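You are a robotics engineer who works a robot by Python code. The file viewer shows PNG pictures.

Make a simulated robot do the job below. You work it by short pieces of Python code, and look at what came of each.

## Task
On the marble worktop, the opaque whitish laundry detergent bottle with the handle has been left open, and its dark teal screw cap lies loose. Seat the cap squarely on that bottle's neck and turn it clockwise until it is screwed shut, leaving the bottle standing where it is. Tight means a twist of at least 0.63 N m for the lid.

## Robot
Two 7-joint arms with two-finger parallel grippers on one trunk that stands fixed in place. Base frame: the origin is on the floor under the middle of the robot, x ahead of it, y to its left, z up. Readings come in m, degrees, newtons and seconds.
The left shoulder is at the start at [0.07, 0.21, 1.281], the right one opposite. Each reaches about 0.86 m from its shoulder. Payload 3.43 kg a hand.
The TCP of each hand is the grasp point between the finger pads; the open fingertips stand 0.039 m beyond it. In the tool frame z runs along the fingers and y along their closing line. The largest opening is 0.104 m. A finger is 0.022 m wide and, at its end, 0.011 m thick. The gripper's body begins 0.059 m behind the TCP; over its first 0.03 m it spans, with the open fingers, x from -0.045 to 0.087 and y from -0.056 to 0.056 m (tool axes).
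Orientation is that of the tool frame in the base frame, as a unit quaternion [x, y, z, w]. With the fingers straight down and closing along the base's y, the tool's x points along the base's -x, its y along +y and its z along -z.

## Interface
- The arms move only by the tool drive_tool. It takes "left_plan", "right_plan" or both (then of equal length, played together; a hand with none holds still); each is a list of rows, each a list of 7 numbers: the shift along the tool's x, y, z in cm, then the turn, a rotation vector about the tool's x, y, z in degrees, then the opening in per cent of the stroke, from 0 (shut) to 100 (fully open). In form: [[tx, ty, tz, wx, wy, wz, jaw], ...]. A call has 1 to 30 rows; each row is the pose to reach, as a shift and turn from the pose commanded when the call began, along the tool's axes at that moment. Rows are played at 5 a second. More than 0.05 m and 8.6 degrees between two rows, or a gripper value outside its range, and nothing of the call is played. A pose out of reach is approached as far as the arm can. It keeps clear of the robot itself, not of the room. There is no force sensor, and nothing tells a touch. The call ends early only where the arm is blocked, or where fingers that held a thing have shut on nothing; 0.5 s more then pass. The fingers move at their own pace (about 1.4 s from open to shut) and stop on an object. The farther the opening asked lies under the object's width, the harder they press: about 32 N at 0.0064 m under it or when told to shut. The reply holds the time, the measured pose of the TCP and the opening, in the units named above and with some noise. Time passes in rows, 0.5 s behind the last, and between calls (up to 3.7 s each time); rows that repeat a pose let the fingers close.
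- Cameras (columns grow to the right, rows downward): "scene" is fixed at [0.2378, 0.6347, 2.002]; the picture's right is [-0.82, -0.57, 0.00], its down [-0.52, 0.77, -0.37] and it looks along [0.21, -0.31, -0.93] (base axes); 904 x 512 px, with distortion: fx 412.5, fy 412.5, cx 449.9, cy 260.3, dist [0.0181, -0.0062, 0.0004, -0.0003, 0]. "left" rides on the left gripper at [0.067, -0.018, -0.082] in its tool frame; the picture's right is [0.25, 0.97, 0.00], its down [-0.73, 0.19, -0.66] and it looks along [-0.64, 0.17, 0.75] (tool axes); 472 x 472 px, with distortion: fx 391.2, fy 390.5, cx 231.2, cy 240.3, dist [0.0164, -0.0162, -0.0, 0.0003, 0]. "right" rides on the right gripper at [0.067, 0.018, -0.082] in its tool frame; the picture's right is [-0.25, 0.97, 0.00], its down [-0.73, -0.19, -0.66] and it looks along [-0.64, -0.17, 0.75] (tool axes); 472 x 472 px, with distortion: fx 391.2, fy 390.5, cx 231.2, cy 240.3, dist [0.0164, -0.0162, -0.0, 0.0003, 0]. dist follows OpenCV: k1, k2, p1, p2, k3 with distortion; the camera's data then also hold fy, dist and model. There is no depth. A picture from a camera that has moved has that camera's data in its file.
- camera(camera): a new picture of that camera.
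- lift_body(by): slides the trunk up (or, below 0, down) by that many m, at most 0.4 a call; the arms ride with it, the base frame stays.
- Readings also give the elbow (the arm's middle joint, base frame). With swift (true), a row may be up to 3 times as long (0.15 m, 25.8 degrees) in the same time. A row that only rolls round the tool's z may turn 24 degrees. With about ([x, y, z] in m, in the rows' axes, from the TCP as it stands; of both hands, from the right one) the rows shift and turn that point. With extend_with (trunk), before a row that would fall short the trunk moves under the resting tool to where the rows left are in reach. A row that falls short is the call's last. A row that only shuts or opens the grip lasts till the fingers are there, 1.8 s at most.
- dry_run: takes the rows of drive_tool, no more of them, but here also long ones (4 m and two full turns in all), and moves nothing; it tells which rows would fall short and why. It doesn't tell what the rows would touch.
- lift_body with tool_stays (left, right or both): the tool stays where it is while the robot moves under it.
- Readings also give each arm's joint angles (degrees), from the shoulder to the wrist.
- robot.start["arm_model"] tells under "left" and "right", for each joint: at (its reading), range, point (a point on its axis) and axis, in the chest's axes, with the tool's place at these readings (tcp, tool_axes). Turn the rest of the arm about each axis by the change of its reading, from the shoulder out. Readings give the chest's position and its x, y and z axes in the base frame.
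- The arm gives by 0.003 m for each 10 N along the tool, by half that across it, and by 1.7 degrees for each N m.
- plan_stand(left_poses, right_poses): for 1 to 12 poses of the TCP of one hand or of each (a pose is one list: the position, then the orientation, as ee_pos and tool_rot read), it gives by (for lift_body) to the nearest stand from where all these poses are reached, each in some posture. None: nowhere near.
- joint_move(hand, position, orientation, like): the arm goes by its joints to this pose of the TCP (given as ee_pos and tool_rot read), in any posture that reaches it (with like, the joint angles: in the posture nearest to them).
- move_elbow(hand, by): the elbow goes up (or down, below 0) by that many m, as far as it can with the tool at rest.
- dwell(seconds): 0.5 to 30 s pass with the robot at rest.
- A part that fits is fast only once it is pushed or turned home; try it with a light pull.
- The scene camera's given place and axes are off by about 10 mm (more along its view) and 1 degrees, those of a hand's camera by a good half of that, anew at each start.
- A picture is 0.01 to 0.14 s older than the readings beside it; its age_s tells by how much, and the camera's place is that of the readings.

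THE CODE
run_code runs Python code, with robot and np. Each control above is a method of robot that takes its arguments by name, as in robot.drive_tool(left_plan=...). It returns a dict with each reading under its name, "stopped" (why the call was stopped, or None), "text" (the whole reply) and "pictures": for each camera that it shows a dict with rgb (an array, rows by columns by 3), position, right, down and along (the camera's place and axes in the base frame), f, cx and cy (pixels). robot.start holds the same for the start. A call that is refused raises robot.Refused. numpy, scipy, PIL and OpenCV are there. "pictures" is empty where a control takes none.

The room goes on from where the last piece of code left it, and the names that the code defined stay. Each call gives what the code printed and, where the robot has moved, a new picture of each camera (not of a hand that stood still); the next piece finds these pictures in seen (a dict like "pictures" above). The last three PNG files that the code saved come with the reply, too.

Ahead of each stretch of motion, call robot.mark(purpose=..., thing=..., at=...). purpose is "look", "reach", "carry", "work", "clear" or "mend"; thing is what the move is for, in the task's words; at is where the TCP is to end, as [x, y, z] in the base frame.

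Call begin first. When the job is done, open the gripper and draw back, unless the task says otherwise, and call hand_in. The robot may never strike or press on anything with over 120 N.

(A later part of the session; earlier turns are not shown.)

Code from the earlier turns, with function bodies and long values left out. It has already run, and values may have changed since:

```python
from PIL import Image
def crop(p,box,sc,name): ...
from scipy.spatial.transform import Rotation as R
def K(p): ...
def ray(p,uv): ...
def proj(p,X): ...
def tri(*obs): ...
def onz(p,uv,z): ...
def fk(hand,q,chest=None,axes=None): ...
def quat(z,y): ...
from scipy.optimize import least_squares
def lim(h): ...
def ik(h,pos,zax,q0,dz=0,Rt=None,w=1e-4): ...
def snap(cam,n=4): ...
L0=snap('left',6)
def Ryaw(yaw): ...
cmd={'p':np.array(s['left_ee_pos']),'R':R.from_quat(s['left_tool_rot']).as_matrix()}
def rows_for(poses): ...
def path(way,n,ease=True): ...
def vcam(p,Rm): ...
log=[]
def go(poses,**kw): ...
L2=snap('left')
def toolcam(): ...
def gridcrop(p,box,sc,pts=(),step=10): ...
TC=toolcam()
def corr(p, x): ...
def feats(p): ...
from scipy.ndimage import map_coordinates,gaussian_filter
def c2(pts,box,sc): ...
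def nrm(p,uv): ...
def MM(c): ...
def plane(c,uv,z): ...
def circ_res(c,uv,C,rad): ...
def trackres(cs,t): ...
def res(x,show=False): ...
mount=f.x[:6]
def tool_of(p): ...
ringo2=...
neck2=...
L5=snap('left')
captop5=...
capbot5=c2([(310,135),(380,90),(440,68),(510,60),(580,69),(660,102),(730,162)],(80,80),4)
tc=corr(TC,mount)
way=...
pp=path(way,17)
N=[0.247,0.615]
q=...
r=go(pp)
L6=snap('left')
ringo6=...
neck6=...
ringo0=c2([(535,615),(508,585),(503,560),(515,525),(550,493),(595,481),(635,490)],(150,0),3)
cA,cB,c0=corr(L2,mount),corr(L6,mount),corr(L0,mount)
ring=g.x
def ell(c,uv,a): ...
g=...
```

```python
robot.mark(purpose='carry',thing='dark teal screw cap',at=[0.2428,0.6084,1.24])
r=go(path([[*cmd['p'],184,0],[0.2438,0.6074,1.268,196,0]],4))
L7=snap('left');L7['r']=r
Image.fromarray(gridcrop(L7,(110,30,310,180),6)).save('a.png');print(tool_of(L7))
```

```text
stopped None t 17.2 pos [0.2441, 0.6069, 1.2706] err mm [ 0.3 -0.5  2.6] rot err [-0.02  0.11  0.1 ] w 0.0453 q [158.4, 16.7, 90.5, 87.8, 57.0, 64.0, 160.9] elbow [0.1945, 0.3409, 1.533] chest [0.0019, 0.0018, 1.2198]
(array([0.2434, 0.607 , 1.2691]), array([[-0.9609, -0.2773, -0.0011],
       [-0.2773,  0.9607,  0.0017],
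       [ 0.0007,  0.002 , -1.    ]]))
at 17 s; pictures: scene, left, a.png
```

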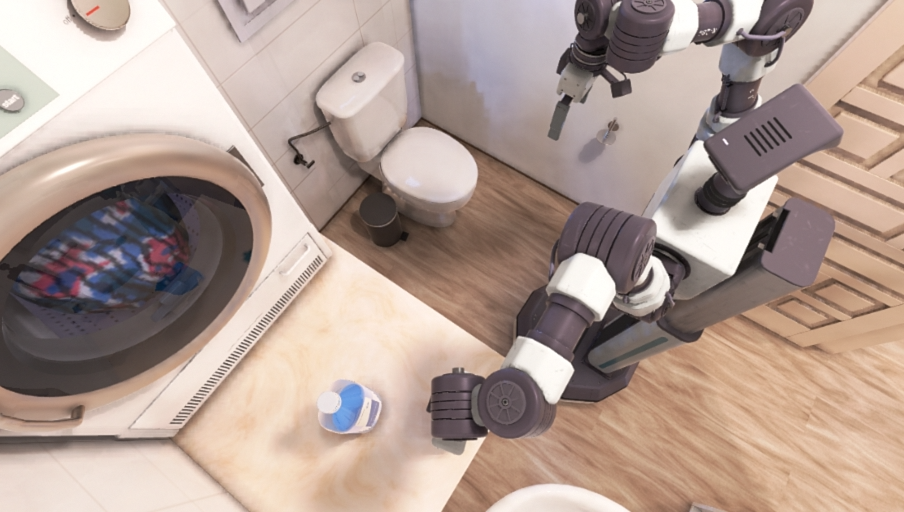

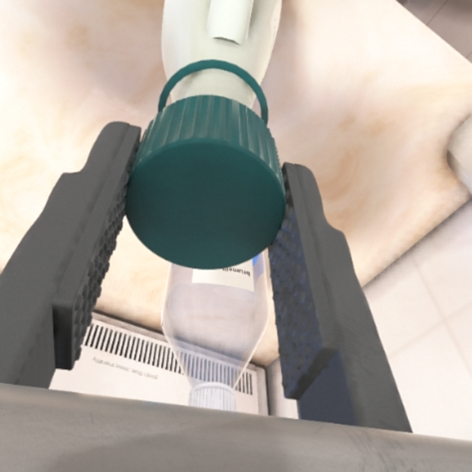

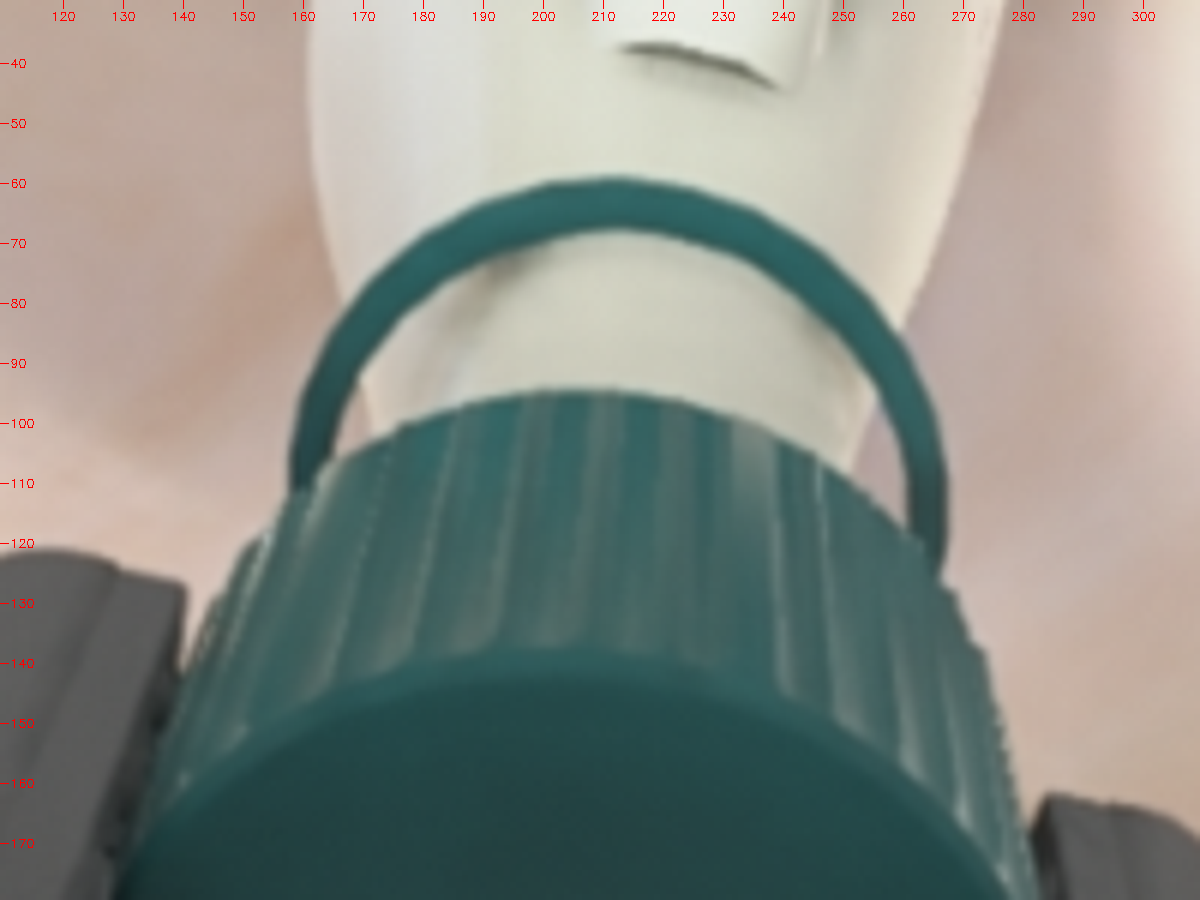

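```python
ringo7=c2([(289,470),(298,400),(325,335),(375,270),(450,218),(530,187),(615,176),(700,188),(780,222),(850,278),(905,345),(938,420),(949,500),(946,550)],(110,30),6)
g=least_squares(lambda a:circ_res(tc,ringo7,a[:3],ring[3]),[0,0,.07],x_scale=.001);print('ring in tool',g.x,g.fun.round(1))
cC=corr(L7,mount)
g=least_squares(lambda a:circ_res(cC,ringo7,a[:3],ring[3]),ring[:3],x_scale=.001);print('ring world',g.x)
g=least_squares(lambda a:np.r_[circ_res(cA,ringo2,a[:3],a[3]),circ_res(cB,ringo6,a[:3],a[3]),circ_res(cC,ringo7,a[:3],a[3])],ring,x_scale=.001);print('ring',g.x,g.fun.round(1))
print(tri((cA,(364.5,49.8)),(cC,(212.5,37.5))),tri((cA,(385.5,47.8)),(cC,(239.5,44.3))))
```

```text
ring in tool [-0.0003  0.0003  0.0731] [-0.3  0.2  0.3  0.2 -0.3 -0.2  0.1  0.2  0.1 -0.3  0.   0.2 -0.   0. ]
ring world [0.2435 0.6075 1.196 ]
ring [0.2429 0.608  1.1974 0.0228] [-0.7 -1.  -1.4 -0.8 -0.5 -0.4  0.2  0.8  0.9  0.6  1.2  0.3 -0.2 -0.5 -0.9 -1.1 -1.2 -1.  -1.1  0.3  0.2  0.4  0.7  1.1  1.3  1.3  0.9  1.5  1.7  1.6  1.   0.8  0.8
  0.4 -0.2 -1.  -1.1 -1.4 -1.8 -1.9]
(array([0.2211, 0.5944, 1.1778]), [0.0002, 0.0002]) (array([0.2174, 0.605 , 1.1784]), [0.0002, 0.0002])
at 17 s; pictures: none, as the robot has not moved
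```

```python
N=[0.2438,0.6077]
robot.mark(purpose='carry',thing='dark teal screw cap',at=[*N,1.238])
r=go([([*N,z],Ryaw(196),0) for z in (1.263,1.256,1.249,1.244,1.240,1.238)])
L8=snap('left');L8['r']=r
Image.fromarray(gridcrop(L8,(110,30,310,180),6)).save('a.png');print(tool_of(L8))
```

```text
stopped None t 19.1 pos [0.2433, 0.6088, 1.2396] err mm [-0.5  1.1  1.6] rot err [-0.02  0.11  0.1 ] w 0.0453 q [154.6, 17.0, 89.2, 92.1, 56.1, 58.4, 157.1] elbow [0.2107, 0.3436, 1.5205] chest [0.0022, 0.0021, 1.2198]
(array([0.2426, 0.6084, 1.2394]), array([[-0.9605, -0.2782,  0.0008],
       [-0.2783,  0.9606,  0.0007],
       [-0.001 ,  0.0005, -1.    ]]))
at 19 s; pictures: scene, left, a.png
```

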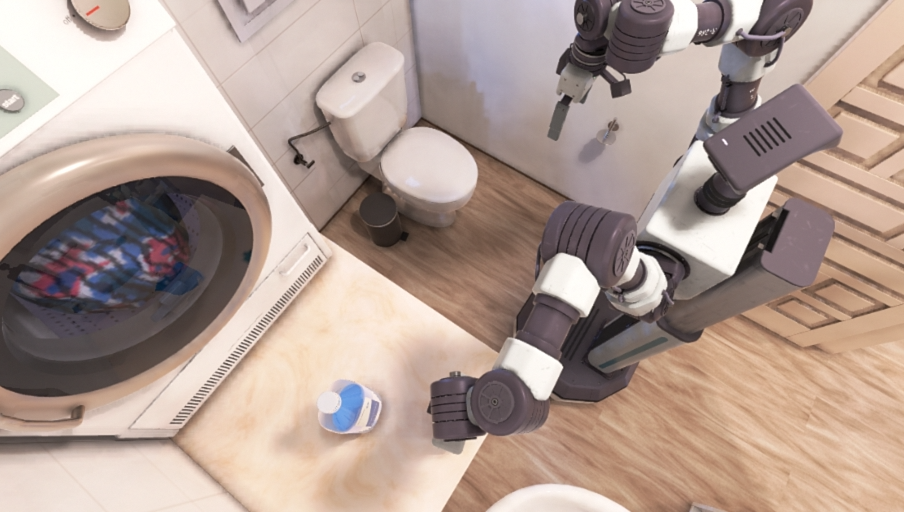

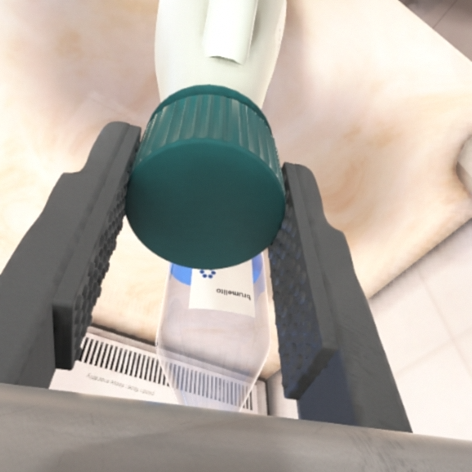

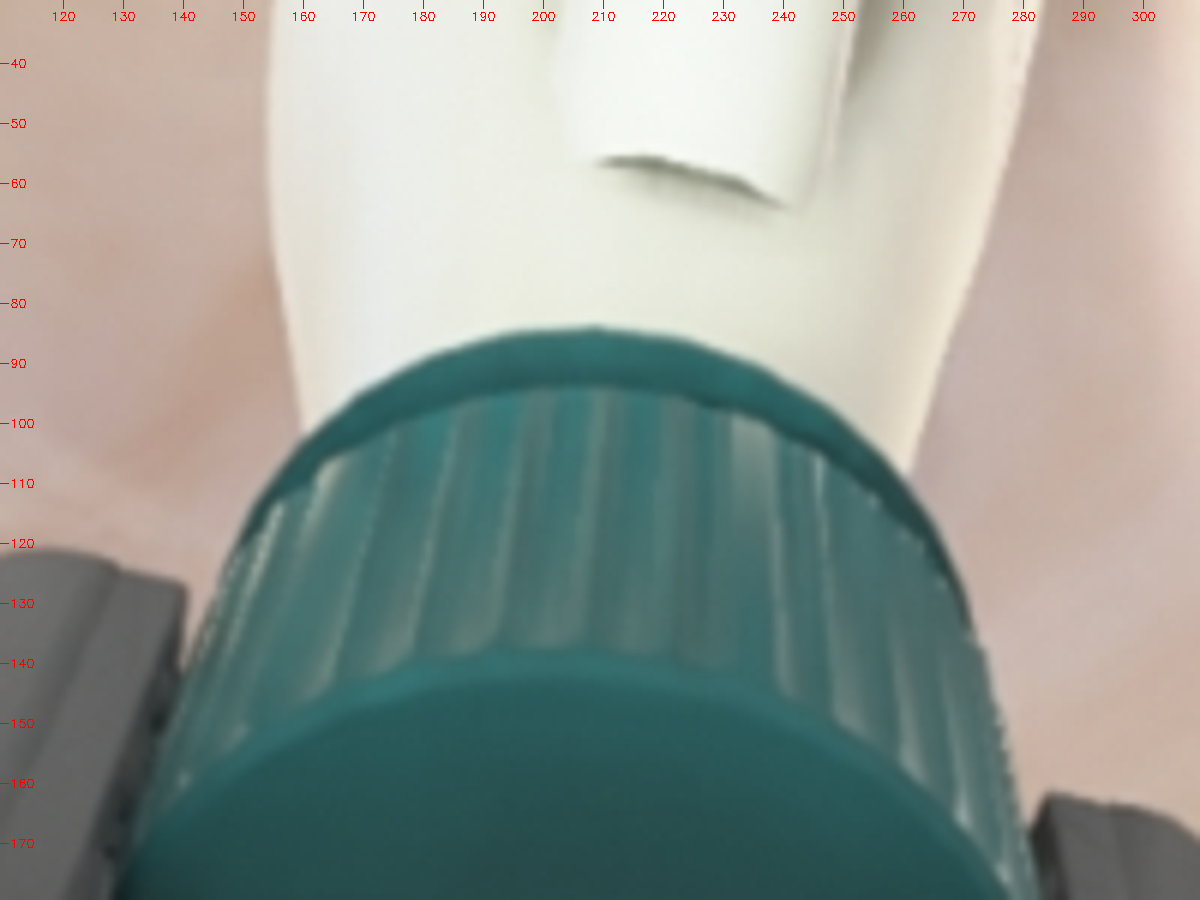

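```python
robot.mark(purpose='work',thing='dark teal screw cap',at=[*N,1.233])
r=go([([*N,z],Ryaw(196),0) for z in (1.2355,1.233)])
L9=snap('left');L9['r']=r
Image.fromarray(gridcrop(L9,(110,30,310,180),6)).save('a.png');print(tool_of(L9))
```

```text
stopped None t 19.8 pos [0.2426, 0.6054, 1.24] err mm [-1.2 -2.3  7. ] rot err [ 0.11  0.02 -0.02] w 0.0453 q [154.2, 17.1, 88.9, 92.5, 56.0, 57.7, 156.6] elbow [0.212, 0.3418, 1.5207] chest [0.0035, 0.0015, 1.2217]
(array([0.2416, 0.607 , 1.2382]), array([[-0.9607, -0.2774,  0.0013],
       [-0.2774,  0.9608,  0.0042],
       [-0.0023,  0.0038, -1.    ]]))
at 20 s; pictures: scene, a.png
```

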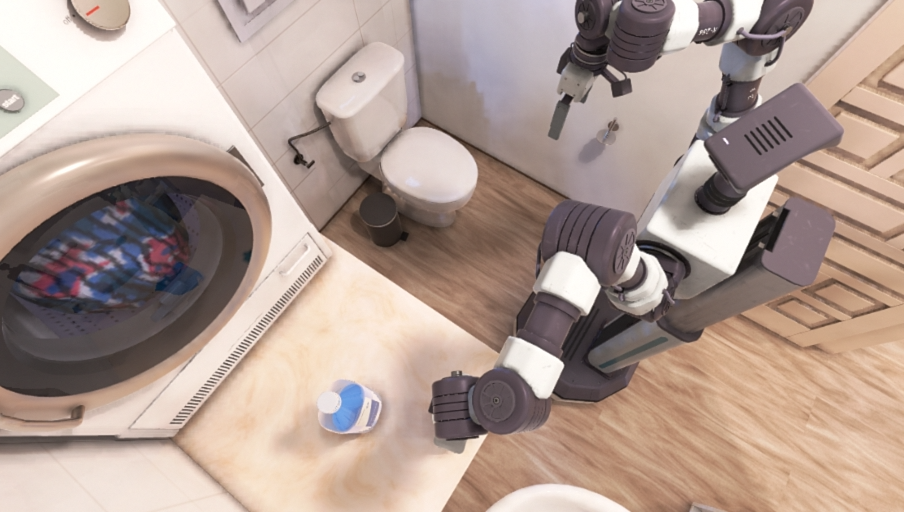

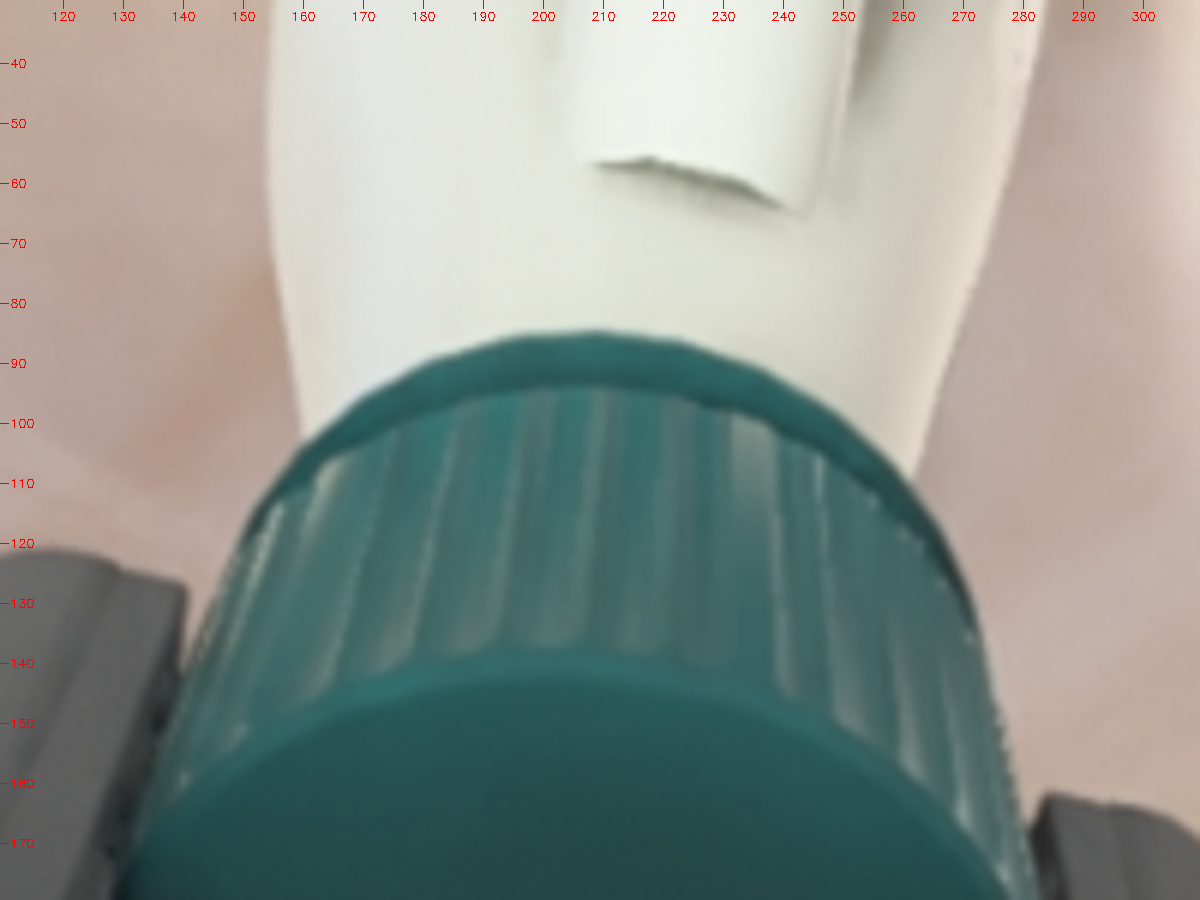

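```python
def screw(dyaw,p1,n):
    y0=st['yaw'];p0=cmd['p'].copy();p1=np.array(p1)
    pp=[(p0+(p1-p0)*k/n,Ryaw(y0-dyaw*k/n),0) for k in range(1,n+1)]
    t=robot.dry_run(left_plan=rows_for(pp))['text']
    if 'every row' not in t: print(t);return
    r=go(pp);st['yaw']=y0-dyaw
    Lx=snap('left');Lx['r']=r;p,Rt=tool_of(Lx);print('cam-derived',p,R.from_matrix(Rt@cmd['R'].T).as_rotvec(degrees=True).round(2))
    Image.fromarray(gridcrop(Lx,(110,30,310,180),6)).save('a.png');hist.append(Lx);return Lx
st={'yaw':196};hist=[L9]
robot.mark(purpose='work',thing='dark teal screw cap',at=[0.243,0.6084,1.236])
screw(176,[0.2443,0.609,1.2315],11);
```

```text
stopped None t 22.4 pos [0.2428, 0.6073, 1.2359] err mm [-1.5 -1.7  4.4] rot err [ 0.02 -0.11  0.39] w 0.0453 q [148.1, 19.2, 81.3, 89.3, 71.7, 53.3, -11.9] elbow [0.2381, 0.3552, 1.5023] chest [0.0031, 0.0019, 1.2218]
cam-derived [0.243  0.6076 1.2372] [-0.02 -0.1   0.38]
at 22 s; pictures: scene, left, a.png
```

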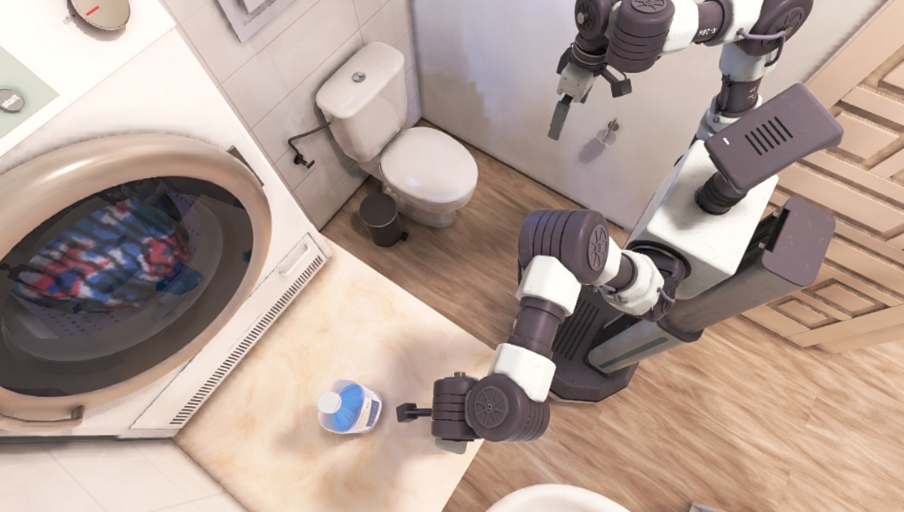

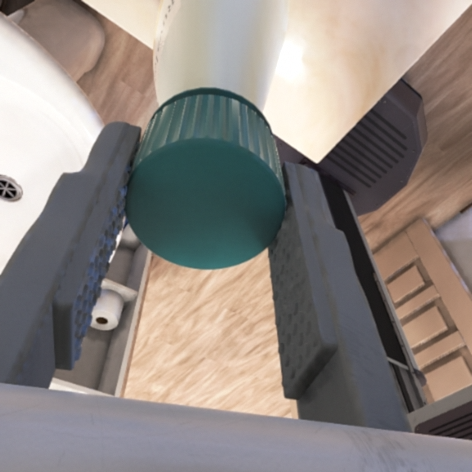

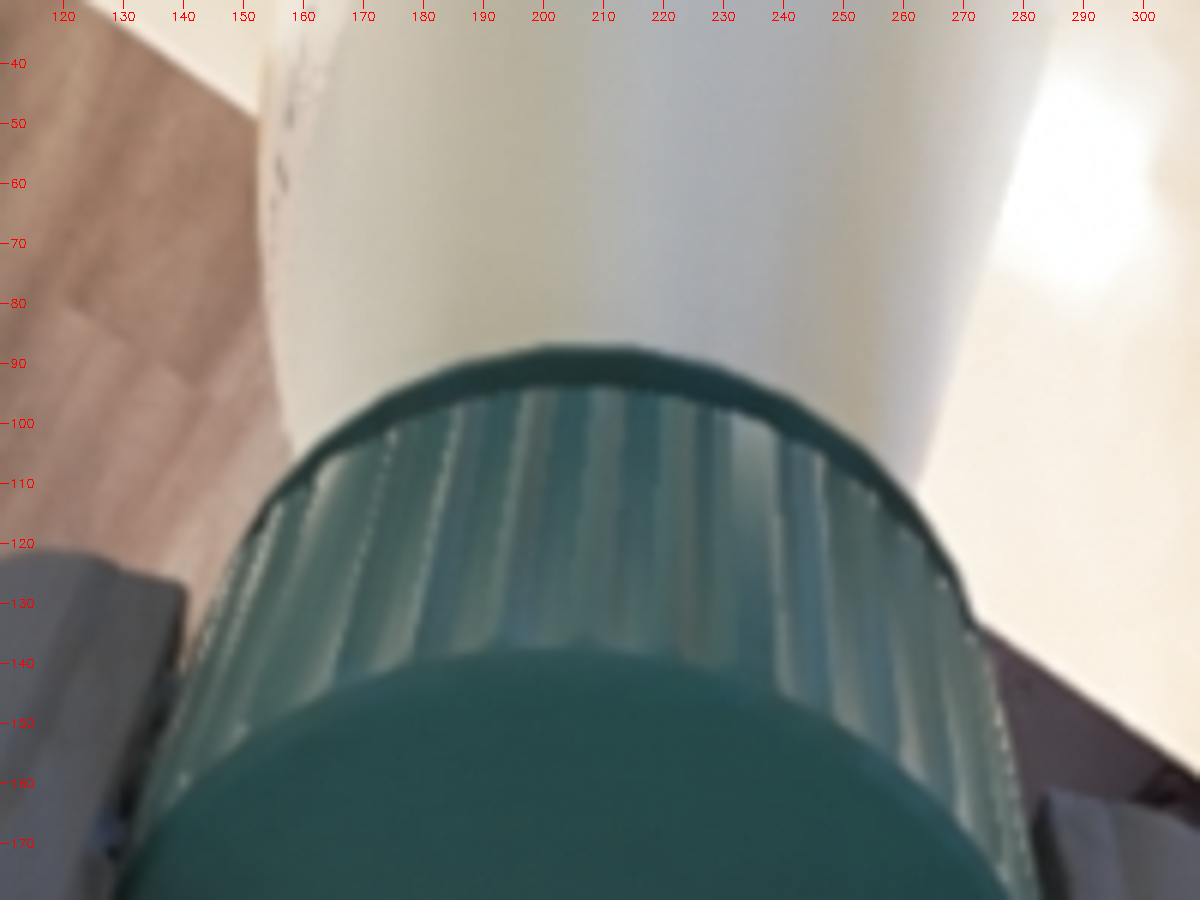

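```python
robot.mark(purpose='work',thing='dark teal screw cap',at=[0.243,0.6084,1.235])
screw(90,[0.2452,0.611,1.226],7);
```

```text
stopped None t 24.3 pos [0.2452, 0.6087, 1.2373] err mm [ 0.  -2.3 11.3] rot err [-0.07 -0.09  0.2 ] w 0.0453 q [148.4, 19.7, 82.1, 88.6, 71.3, 53.6, -101.5] elbow [0.2373, 0.3601, 1.5005] chest [0.0037, -0.0012, 1.2208]
cam-derived [0.2441 0.6071 1.2359] [-0.12 -0.16  0.33]
at 24 s; pictures: scene, left, a.png
```

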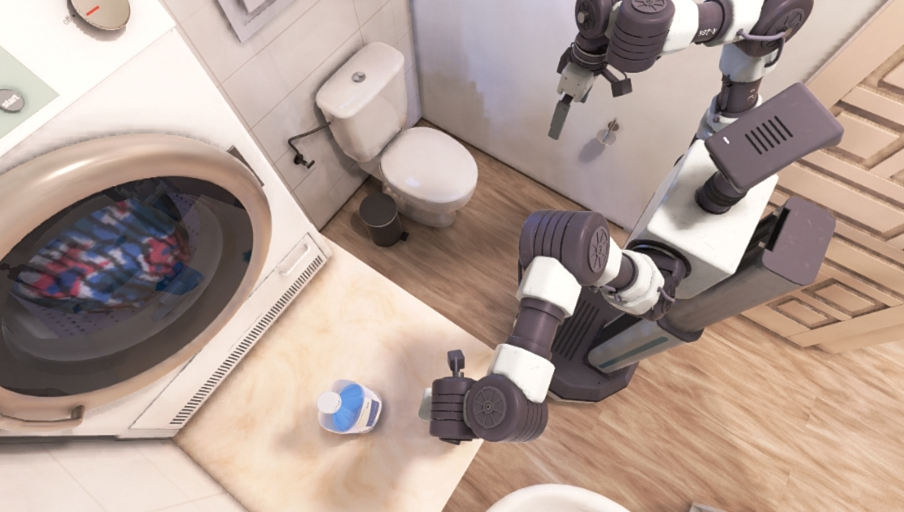

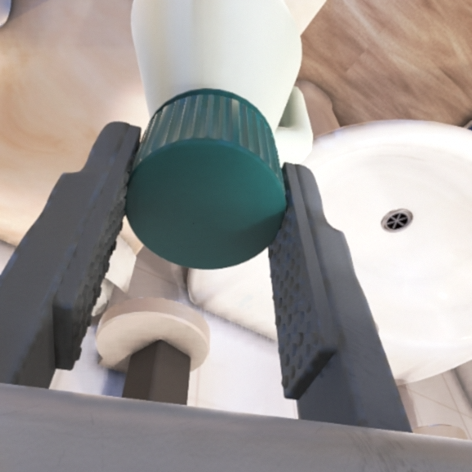

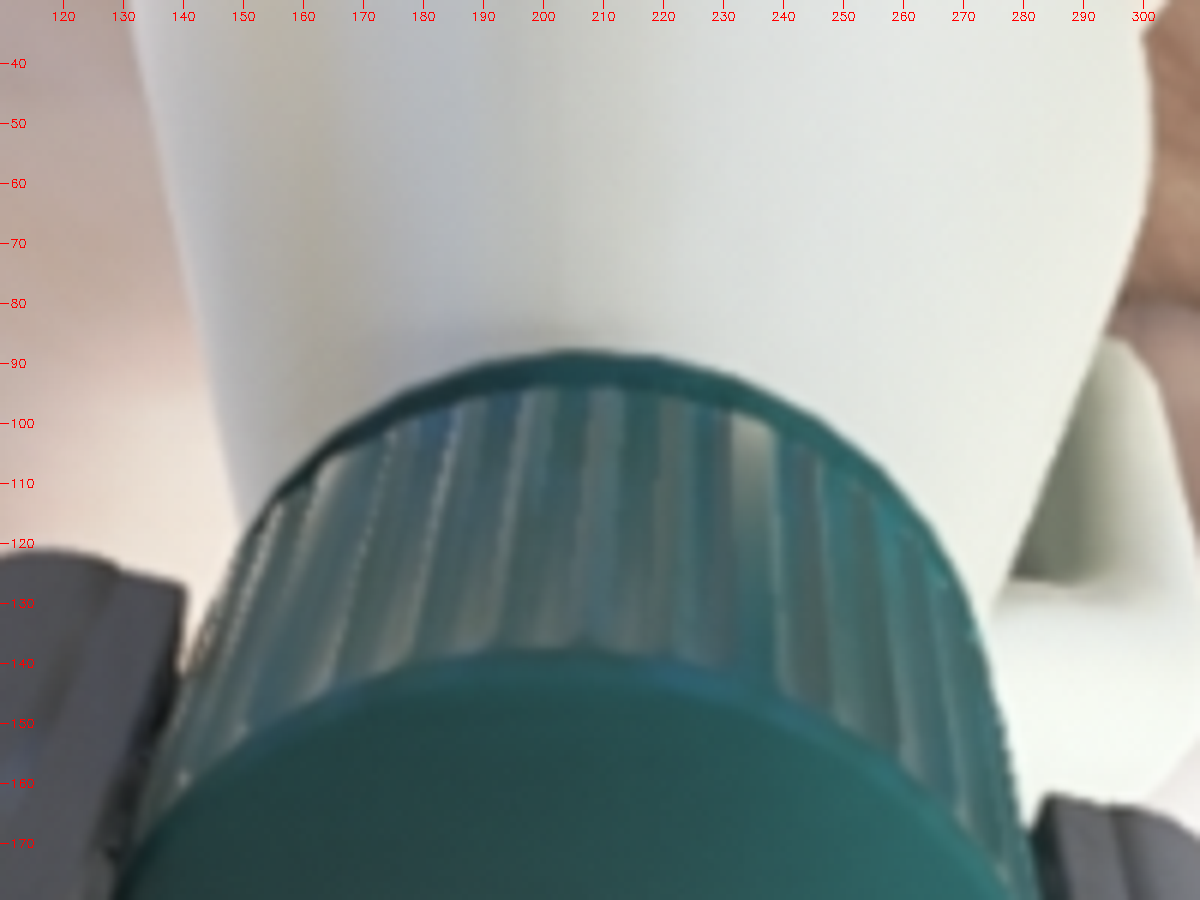

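```python
H=np.array([[0.2211,0.5944,1.1778],[0.2174,0.605,1.1784]]);NC=np.array([0.2429,0.608,0])
def showH(Lx):
    c=corr(Lx,mount);p,_=tool_of(Lx);off=np.r_[p[:2]-NC[:2],0]
    uv=proj(c,H+off);print('handle expected',uv.round(1).tolist())
    return gridcrop(Lx,(120,10,340,180),5,uv)
Lx=screw(30,[0.2448,0.6115,1.2255],4)
Image.fromarray(showH(hist[-2])).save('b.png');Image.fromarray(showH(Lx)).save('a.png')
```

```text
stopped None t 25.4 pos [0.2436, 0.6088, 1.2352] err mm [-1.2 -2.7  9.7] rot err [-0.25 -0.06  0.67] w 0.0453 q [149.0, 19.7, 83.0, 88.9, 69.6, 54.2, -132.1] elbow [0.235, 0.3578, 1.5035] chest [0.0007, -0.0011, 1.2211]
cam-derived [0.243  0.6085 1.2367] [-0.16  0.02  0.48]
handle expected [[277.0, 136.6], [267.5, 162.0]]
handle expected [[272.0, 102.7], [277.2, 131.2]]
at 25 s; pictures: scene, left, b.png, a.png
```

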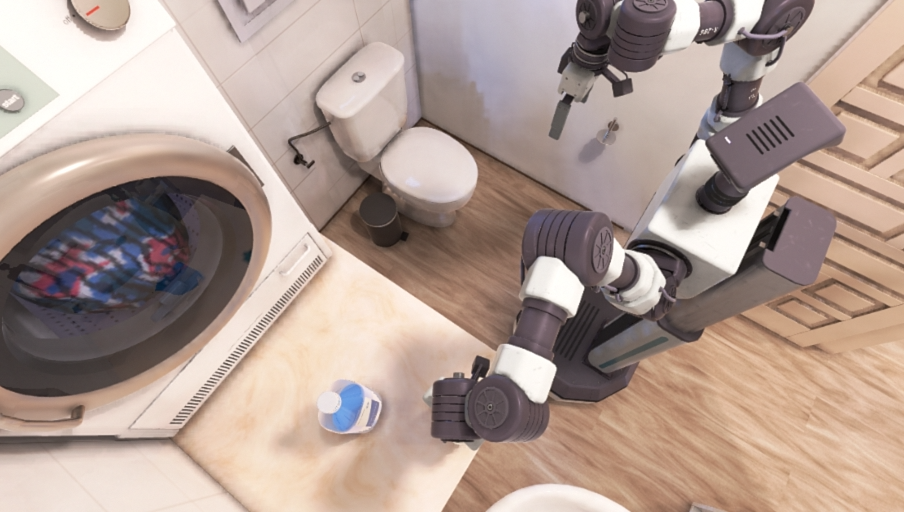

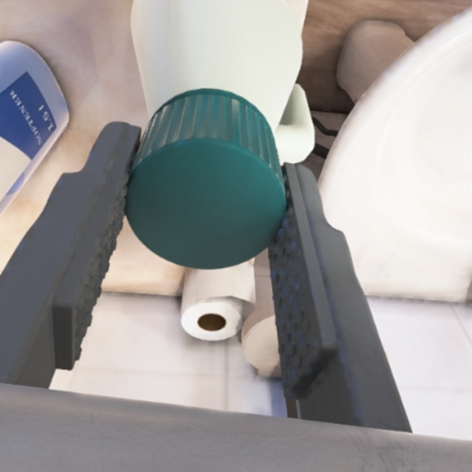

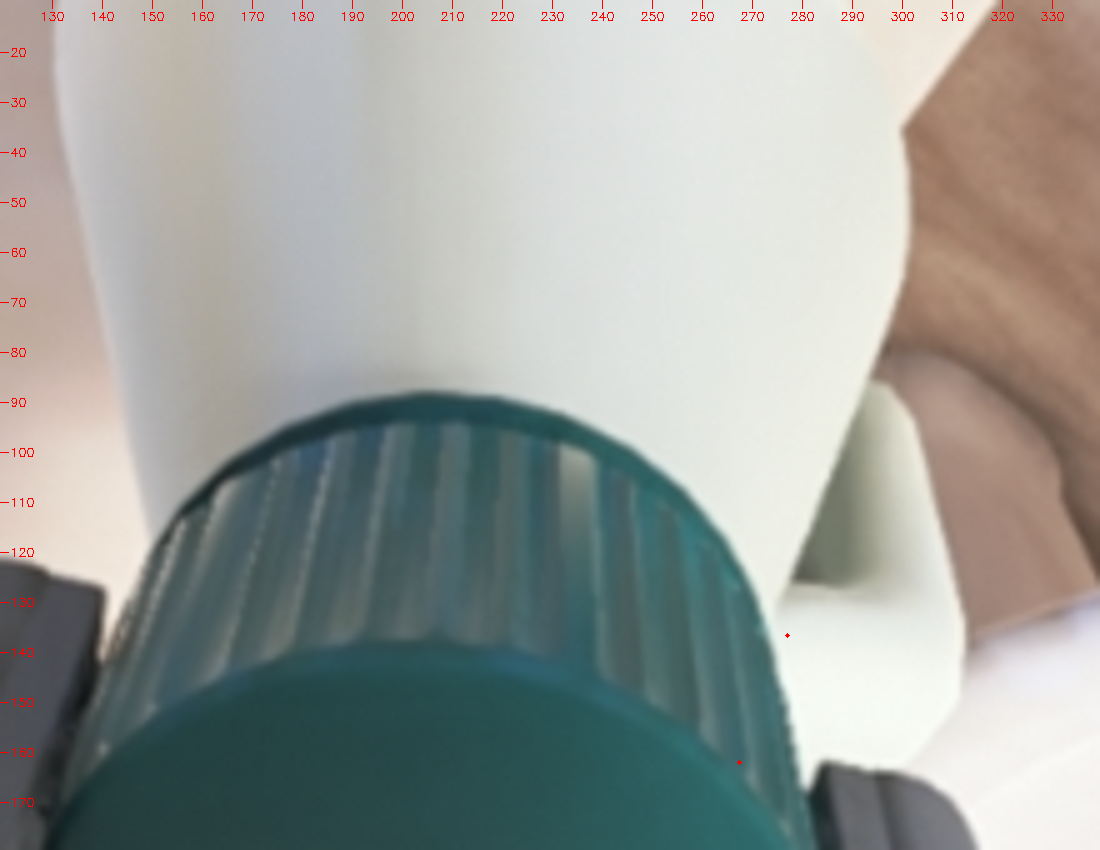

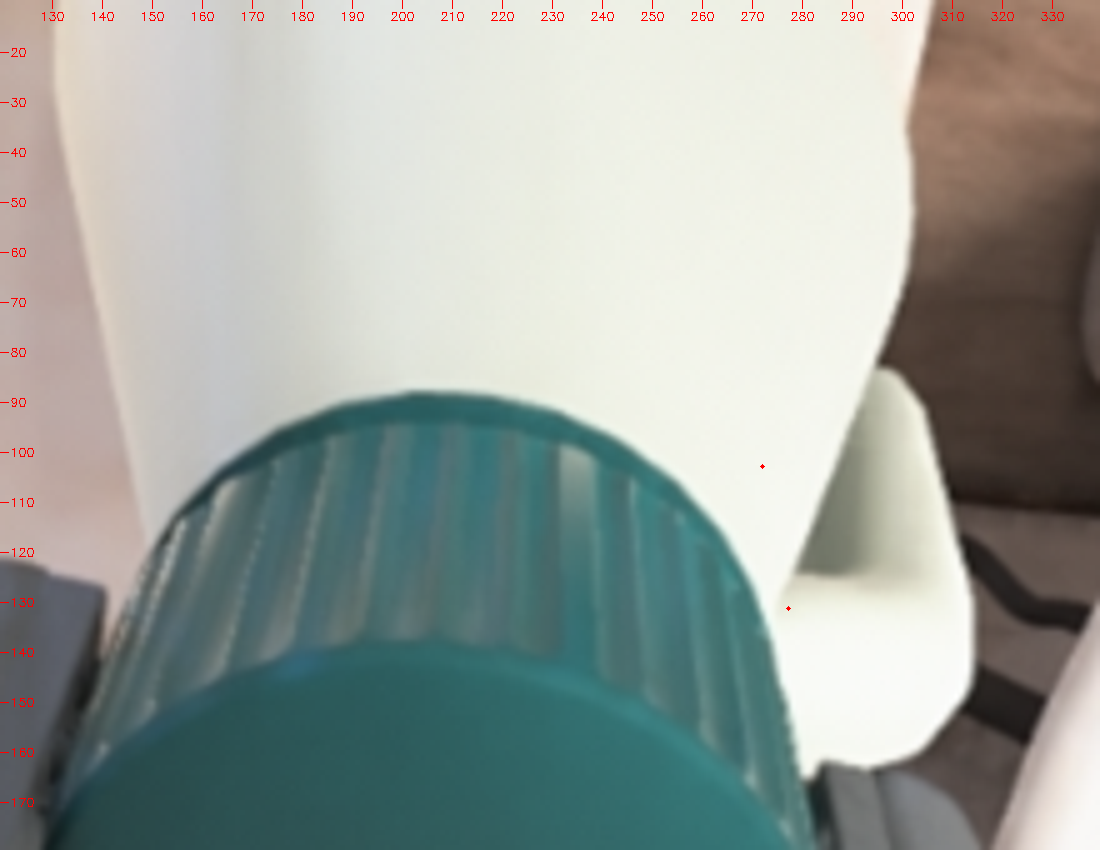

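```python
def az(Lx,uvs,z):
    c=corr(Lx,mount);p,_=tool_of(Lx);X,_=plane(c,uvs,z);d=X[:,:2]-p[:2]
    m=d.mean(0);return np.degrees(np.arctan2(d[:,1],d[:,0]))%360,np.linalg.norm(d,axis=1),np.degrees(np.arctan2(m[1],m[0]))%360
for z in (1.178,1.172,1.166):
    print(z,az(hist[-1],[(298,125.5),(290,163.5)],z),az(hist[-2],[(298,128),(290,166)],z))
print(az(L9,[(204,45),(246,52)],1.172))
def enh(p,box,sc):
    return gridcrop(p,box,sc)
a=np.hstack([enh(hist[-2],(255,0,335,175),6),enh(hist[-1],(255,0,335,175),6)]);Image.fromarray(a).save('a.png')
# unwrap ribs of the cap in the tool frame
def ribs(Lx):
    th=np.radians(np.arange(-60,45,.25));g=Lx['rgb'].astype(float).mean(2);o=[]
    for z in np.arange(.013,.032,.001):
        uv=proj(tc,np.c_[.0231*np.cos(th),.0231*np.sin(th),np.full(len(th),z)]);o.append(map_coordinates(g,[uv[:,1],uv[:,0]],order=3))
    o=np.mean(o,0);return abs(np.gradient(gaussian_filter(o,1)))
def shift(a,b,m=16):
    a=a-gaussian_filter(a,20);b=b-gaussian_filter(b,20);c=[np.dot(a[m:-m],b[m+k:len(b)-m+k]) for k in range(-m,m+1)];return (np.argmax(c)-m)*.25
print([shift(ribs(L9),ribs(h)) for h in [L5,L7,L8]+hist])
for c_,r_ in log:
    p,Rm,_=fk('left',r_['left_joint angles'],r_['chest position'],r_['chest axes'])
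    print(r_['t'],((p-c_['p'])*1000).round(1),R.from_matrix(Rm@c_['R'].T).as_rotvec(degrees=True).round(2),r_['chest position'],r_['chest axes'][2],r_['chest axes'][0][1])
```

```text
1.178 (array([190.0389, 162.2413]), array([0.0336, 0.0349]), np.float64(175.8801023340175)) (array([218.9092, 191.0553]), array([0.0334, 0.035 ]), np.float64(204.65597440731722))
1.172 (array([185.3822, 158.0272]), array([0.0346, 0.0373]), np.float64(171.1870612324552)) (array([214.1956, 186.8622]), array([0.0345, 0.0375]), np.float64(199.94713197841938))
1.166 (array([181.0109, 154.3403]), array([0.0358, 0.0399]), np.float64(166.9499572954814)) (array([209.7835, 183.203 ]), array([0.0357, 0.0401]), np.float64(195.70926353116548))
(array([213.8879, 184.2766]), array([0.029 , 0.0298]), np.float64(198.87263282011398))
[np.float64(0.0), np.float64(0.0), np.float64(0.0), np.float64(0.0), np.float64(0.0), np.float64(0.0), np.float64(0.0)]
3.4 [-5.1 -0.  -0.9] [ 0.19 -0.29  0.03] [0.0021, 0.0025, 1.2201] [0.0021, 0.0015, 1.0] 0.0
6.7 [-5.1 -0.9  4. ] [ 0.48 -0.2   0.33] [0.0034, 0.0027, 1.2207] [0.0036, 0.0022, 1.0] 0.0
8.5 [-2.4 -2.2  2.2] [ 0.05 -0.34  0.06] [0.0048, 0.003, 1.2195] [0.0037, 0.0024, 1.0] 0.0
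10.8 [-2.  -2.   4.2] [ 0.3  -0.03 -0.04] [0.0045, 0.0028, 1.2195] [0.0035, 0.0022, 1.0] 0.0
15.5 [-5.3 -1.8  2.9] [ 0.18  0.04 -0.12] [0.002, 0.002, 1.2198] [0.0024, 0.0024, 1.0] 0.0
17.2 [-4.3 -3.4  1.8] [ 0.14 -0.11  0.17] [0.0019, 0.0018, 1.2198] [0.0023, 0.0022, 1.0] 0.0
19.1 [-4.  -3.1  2.7] [ 0.13 -0.13  0.13] [0.0022, 0.0021, 1.2198] [0.0025, 0.0025, 1.0] 0.0
19.8 [-3.6 -2.8  7.8] [ 0.38 -0.17  0.19] [0.0035, 0.0015, 1.2217] [0.0022, 0.0009, 1.0] -0.0001
22.4 [-4.1 -2.6  7.8] [ 0.16 -0.19  0.41] [0.0031, 0.0019, 1.2218] [0.002, 0.0013, 1.0] 0.0
24.3 [-2.1 -5.6 11.9] [ 0.05 -0.28  0.34] [0.0037, -0.0012, 1.2208] [0.002, -0.0005, 1.0] -0.0003
25.4 [-5.5 -5.4 11.4] [-0.1  -0.21  0.58] [0.0007, -0.0011, 1.2211] [0.0014, -0.0007, 1.0] 0.0001
at 25 s; pictures: a.png
```

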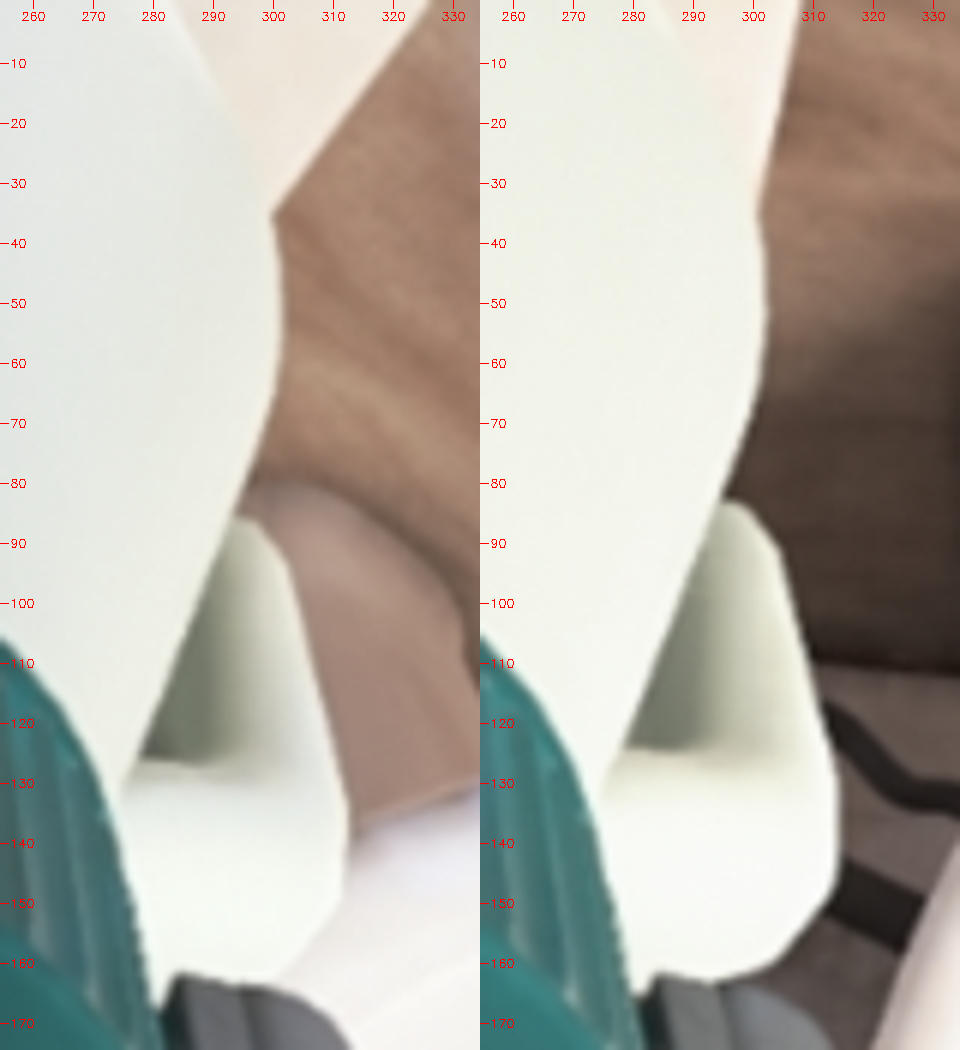

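```python
robot.mark(purpose='mend',thing='laundry detergent bottle',at=[0.243,0.608,1.236])
def play(pp,yaw):
    t=robot.dry_run(left_plan=rows_for(pp))['text']
    if 'every row' not in t: print(t);return
    r=go(pp);st['yaw']=yaw
    Lx=snap('left');Lx['r']=r;p,Rt=tool_of(Lx);print('cam-derived',p,R.from_matrix(Rt@cmd['R'].T).as_rotvec(degrees=True).round(2))
    p,Rm,_=fk('left',r['left_joint angles'],r['chest position'],r['chest axes']);print('fk',R.from_matrix(Rm@cmd['R'].T).as_rotvec(degrees=True).round(2),'rib slip',shift(ribs(L9),ribs(Lx)))
    hist.append(Lx)
    Image.fromarray(np.vstack([gridcrop(h,(120,65,335,175),5) for h in hist[-2:]])).save('a.png');return Lx
y0=st['yaw'];U=[0.2438,0.608,1.235]
pp=[([0.2443,0.6097,1.230],Ryaw(y0),0),(U,Ryaw(y0+.5),0)]+[(U,Ryaw(y0+d),0) for d in (3,9,17,25,32,38)]
Lx=play(pp,y0+38)
```

```text
stopped None t 27.4 pos [0.2418, 0.6062, 1.2362] err mm [-2.  -1.8  1.2] rot err [ 0.2  -0.12  0.15] w 0.0453 q [151.7, 17.3, 86.1, 92.3, 61.6, 55.9, -99.2] elbow [0.2235, 0.3424, 1.5107] chest [0.0022, 0.0031, 1.2209]
cam-derived [0.2434 0.6056 1.2352] [ 0.17 -0.19 -0.09]
fk [ 0.24 -0.14  0.07] rib slip 0.0
at 27 s; pictures: scene, left, a.png
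```

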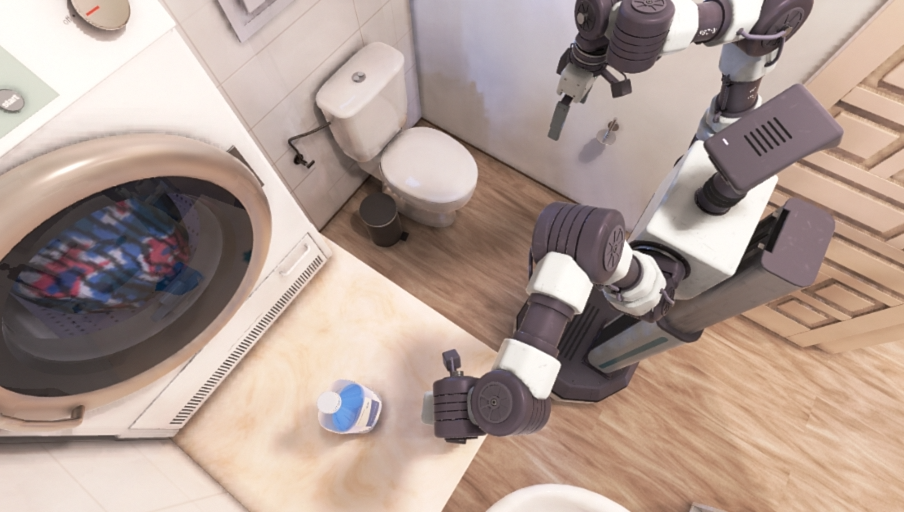

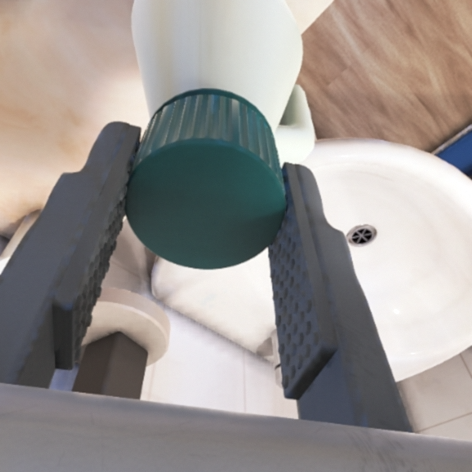

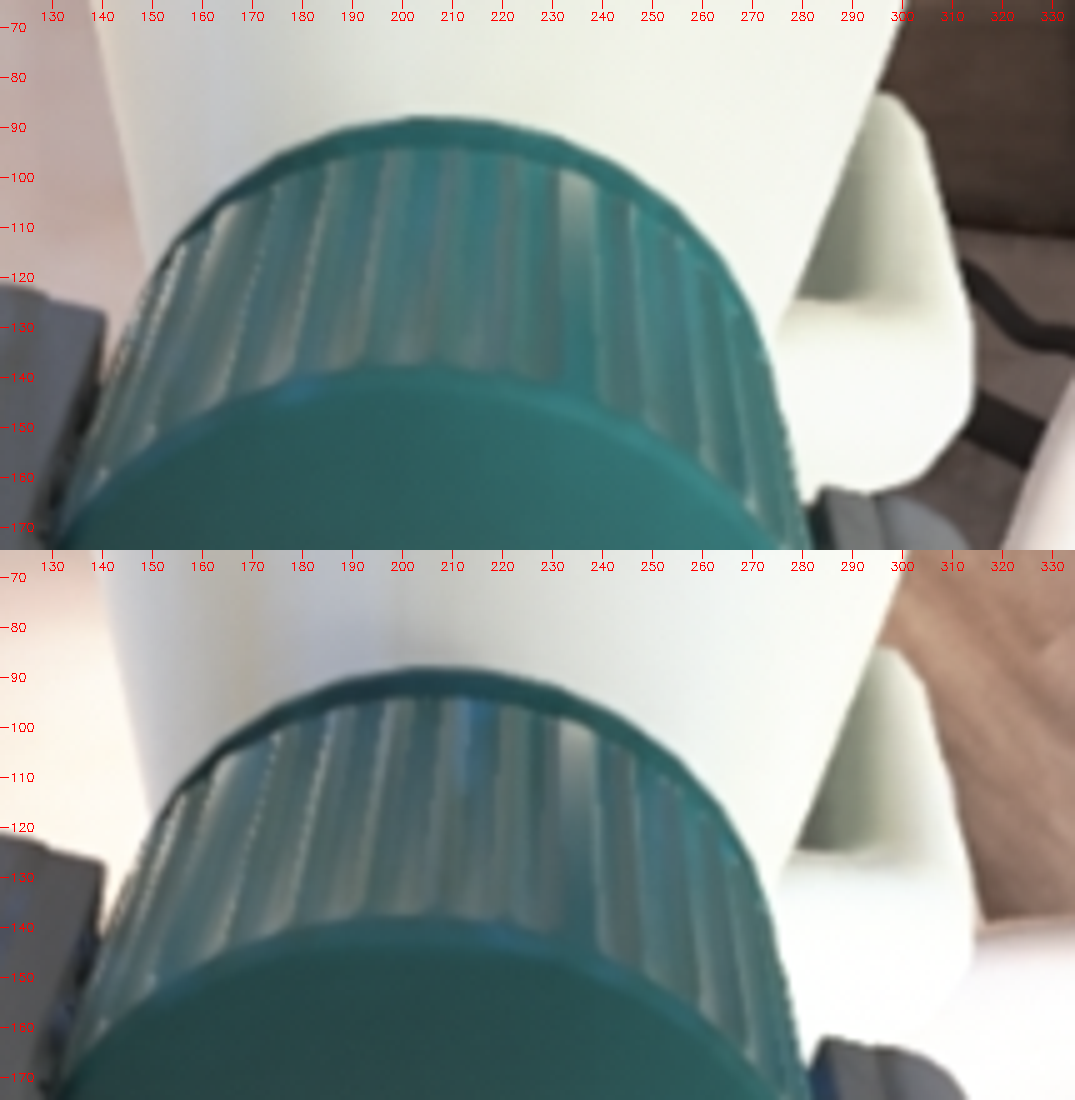

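```python
robot.mark(purpose='work',thing='dark teal screw cap',at=[0.243,0.608,1.235])
def PD(d): return np.array([0.2441+.09*d,0.6088+.31*d,1.2345-d])
y0=st['yaw']
pp=[(PD(d),Ryaw(y0),0) for d in (.004,.009,.014,.018)]+[(PD(.018),Ryaw(y0-a),0) for a in (1,3,5.5,8)]
Lx=play(pp,y0-8);print(Lx['r']['chest axes'])
```

```text
stopped None t 29.5 pos [0.2426, 0.6099, 1.2363] err mm [-3.1 -4.5 19.8] rot err [ 0.35 -0.1   1.19] w 0.0453 q [151.7, 19.1, 86.8, 89.8, 62.0, 56.3, -104.9] elbow [0.2252, 0.3554, 1.5107] chest [0.0011, -0.0022, 1.2212]
cam-derived [0.2417 0.6112 1.2363] [ 0.36 -0.1   1.05]
fk [ 0.37 -0.14  1.07] rib slip 0.25
[[1.0, -0.0001, -0.0002], [0.0001, 1.0, 0.0025], [0.0002, -0.0025, 1.0]]
at 30 s; pictures: scene, right, left, a.png
```

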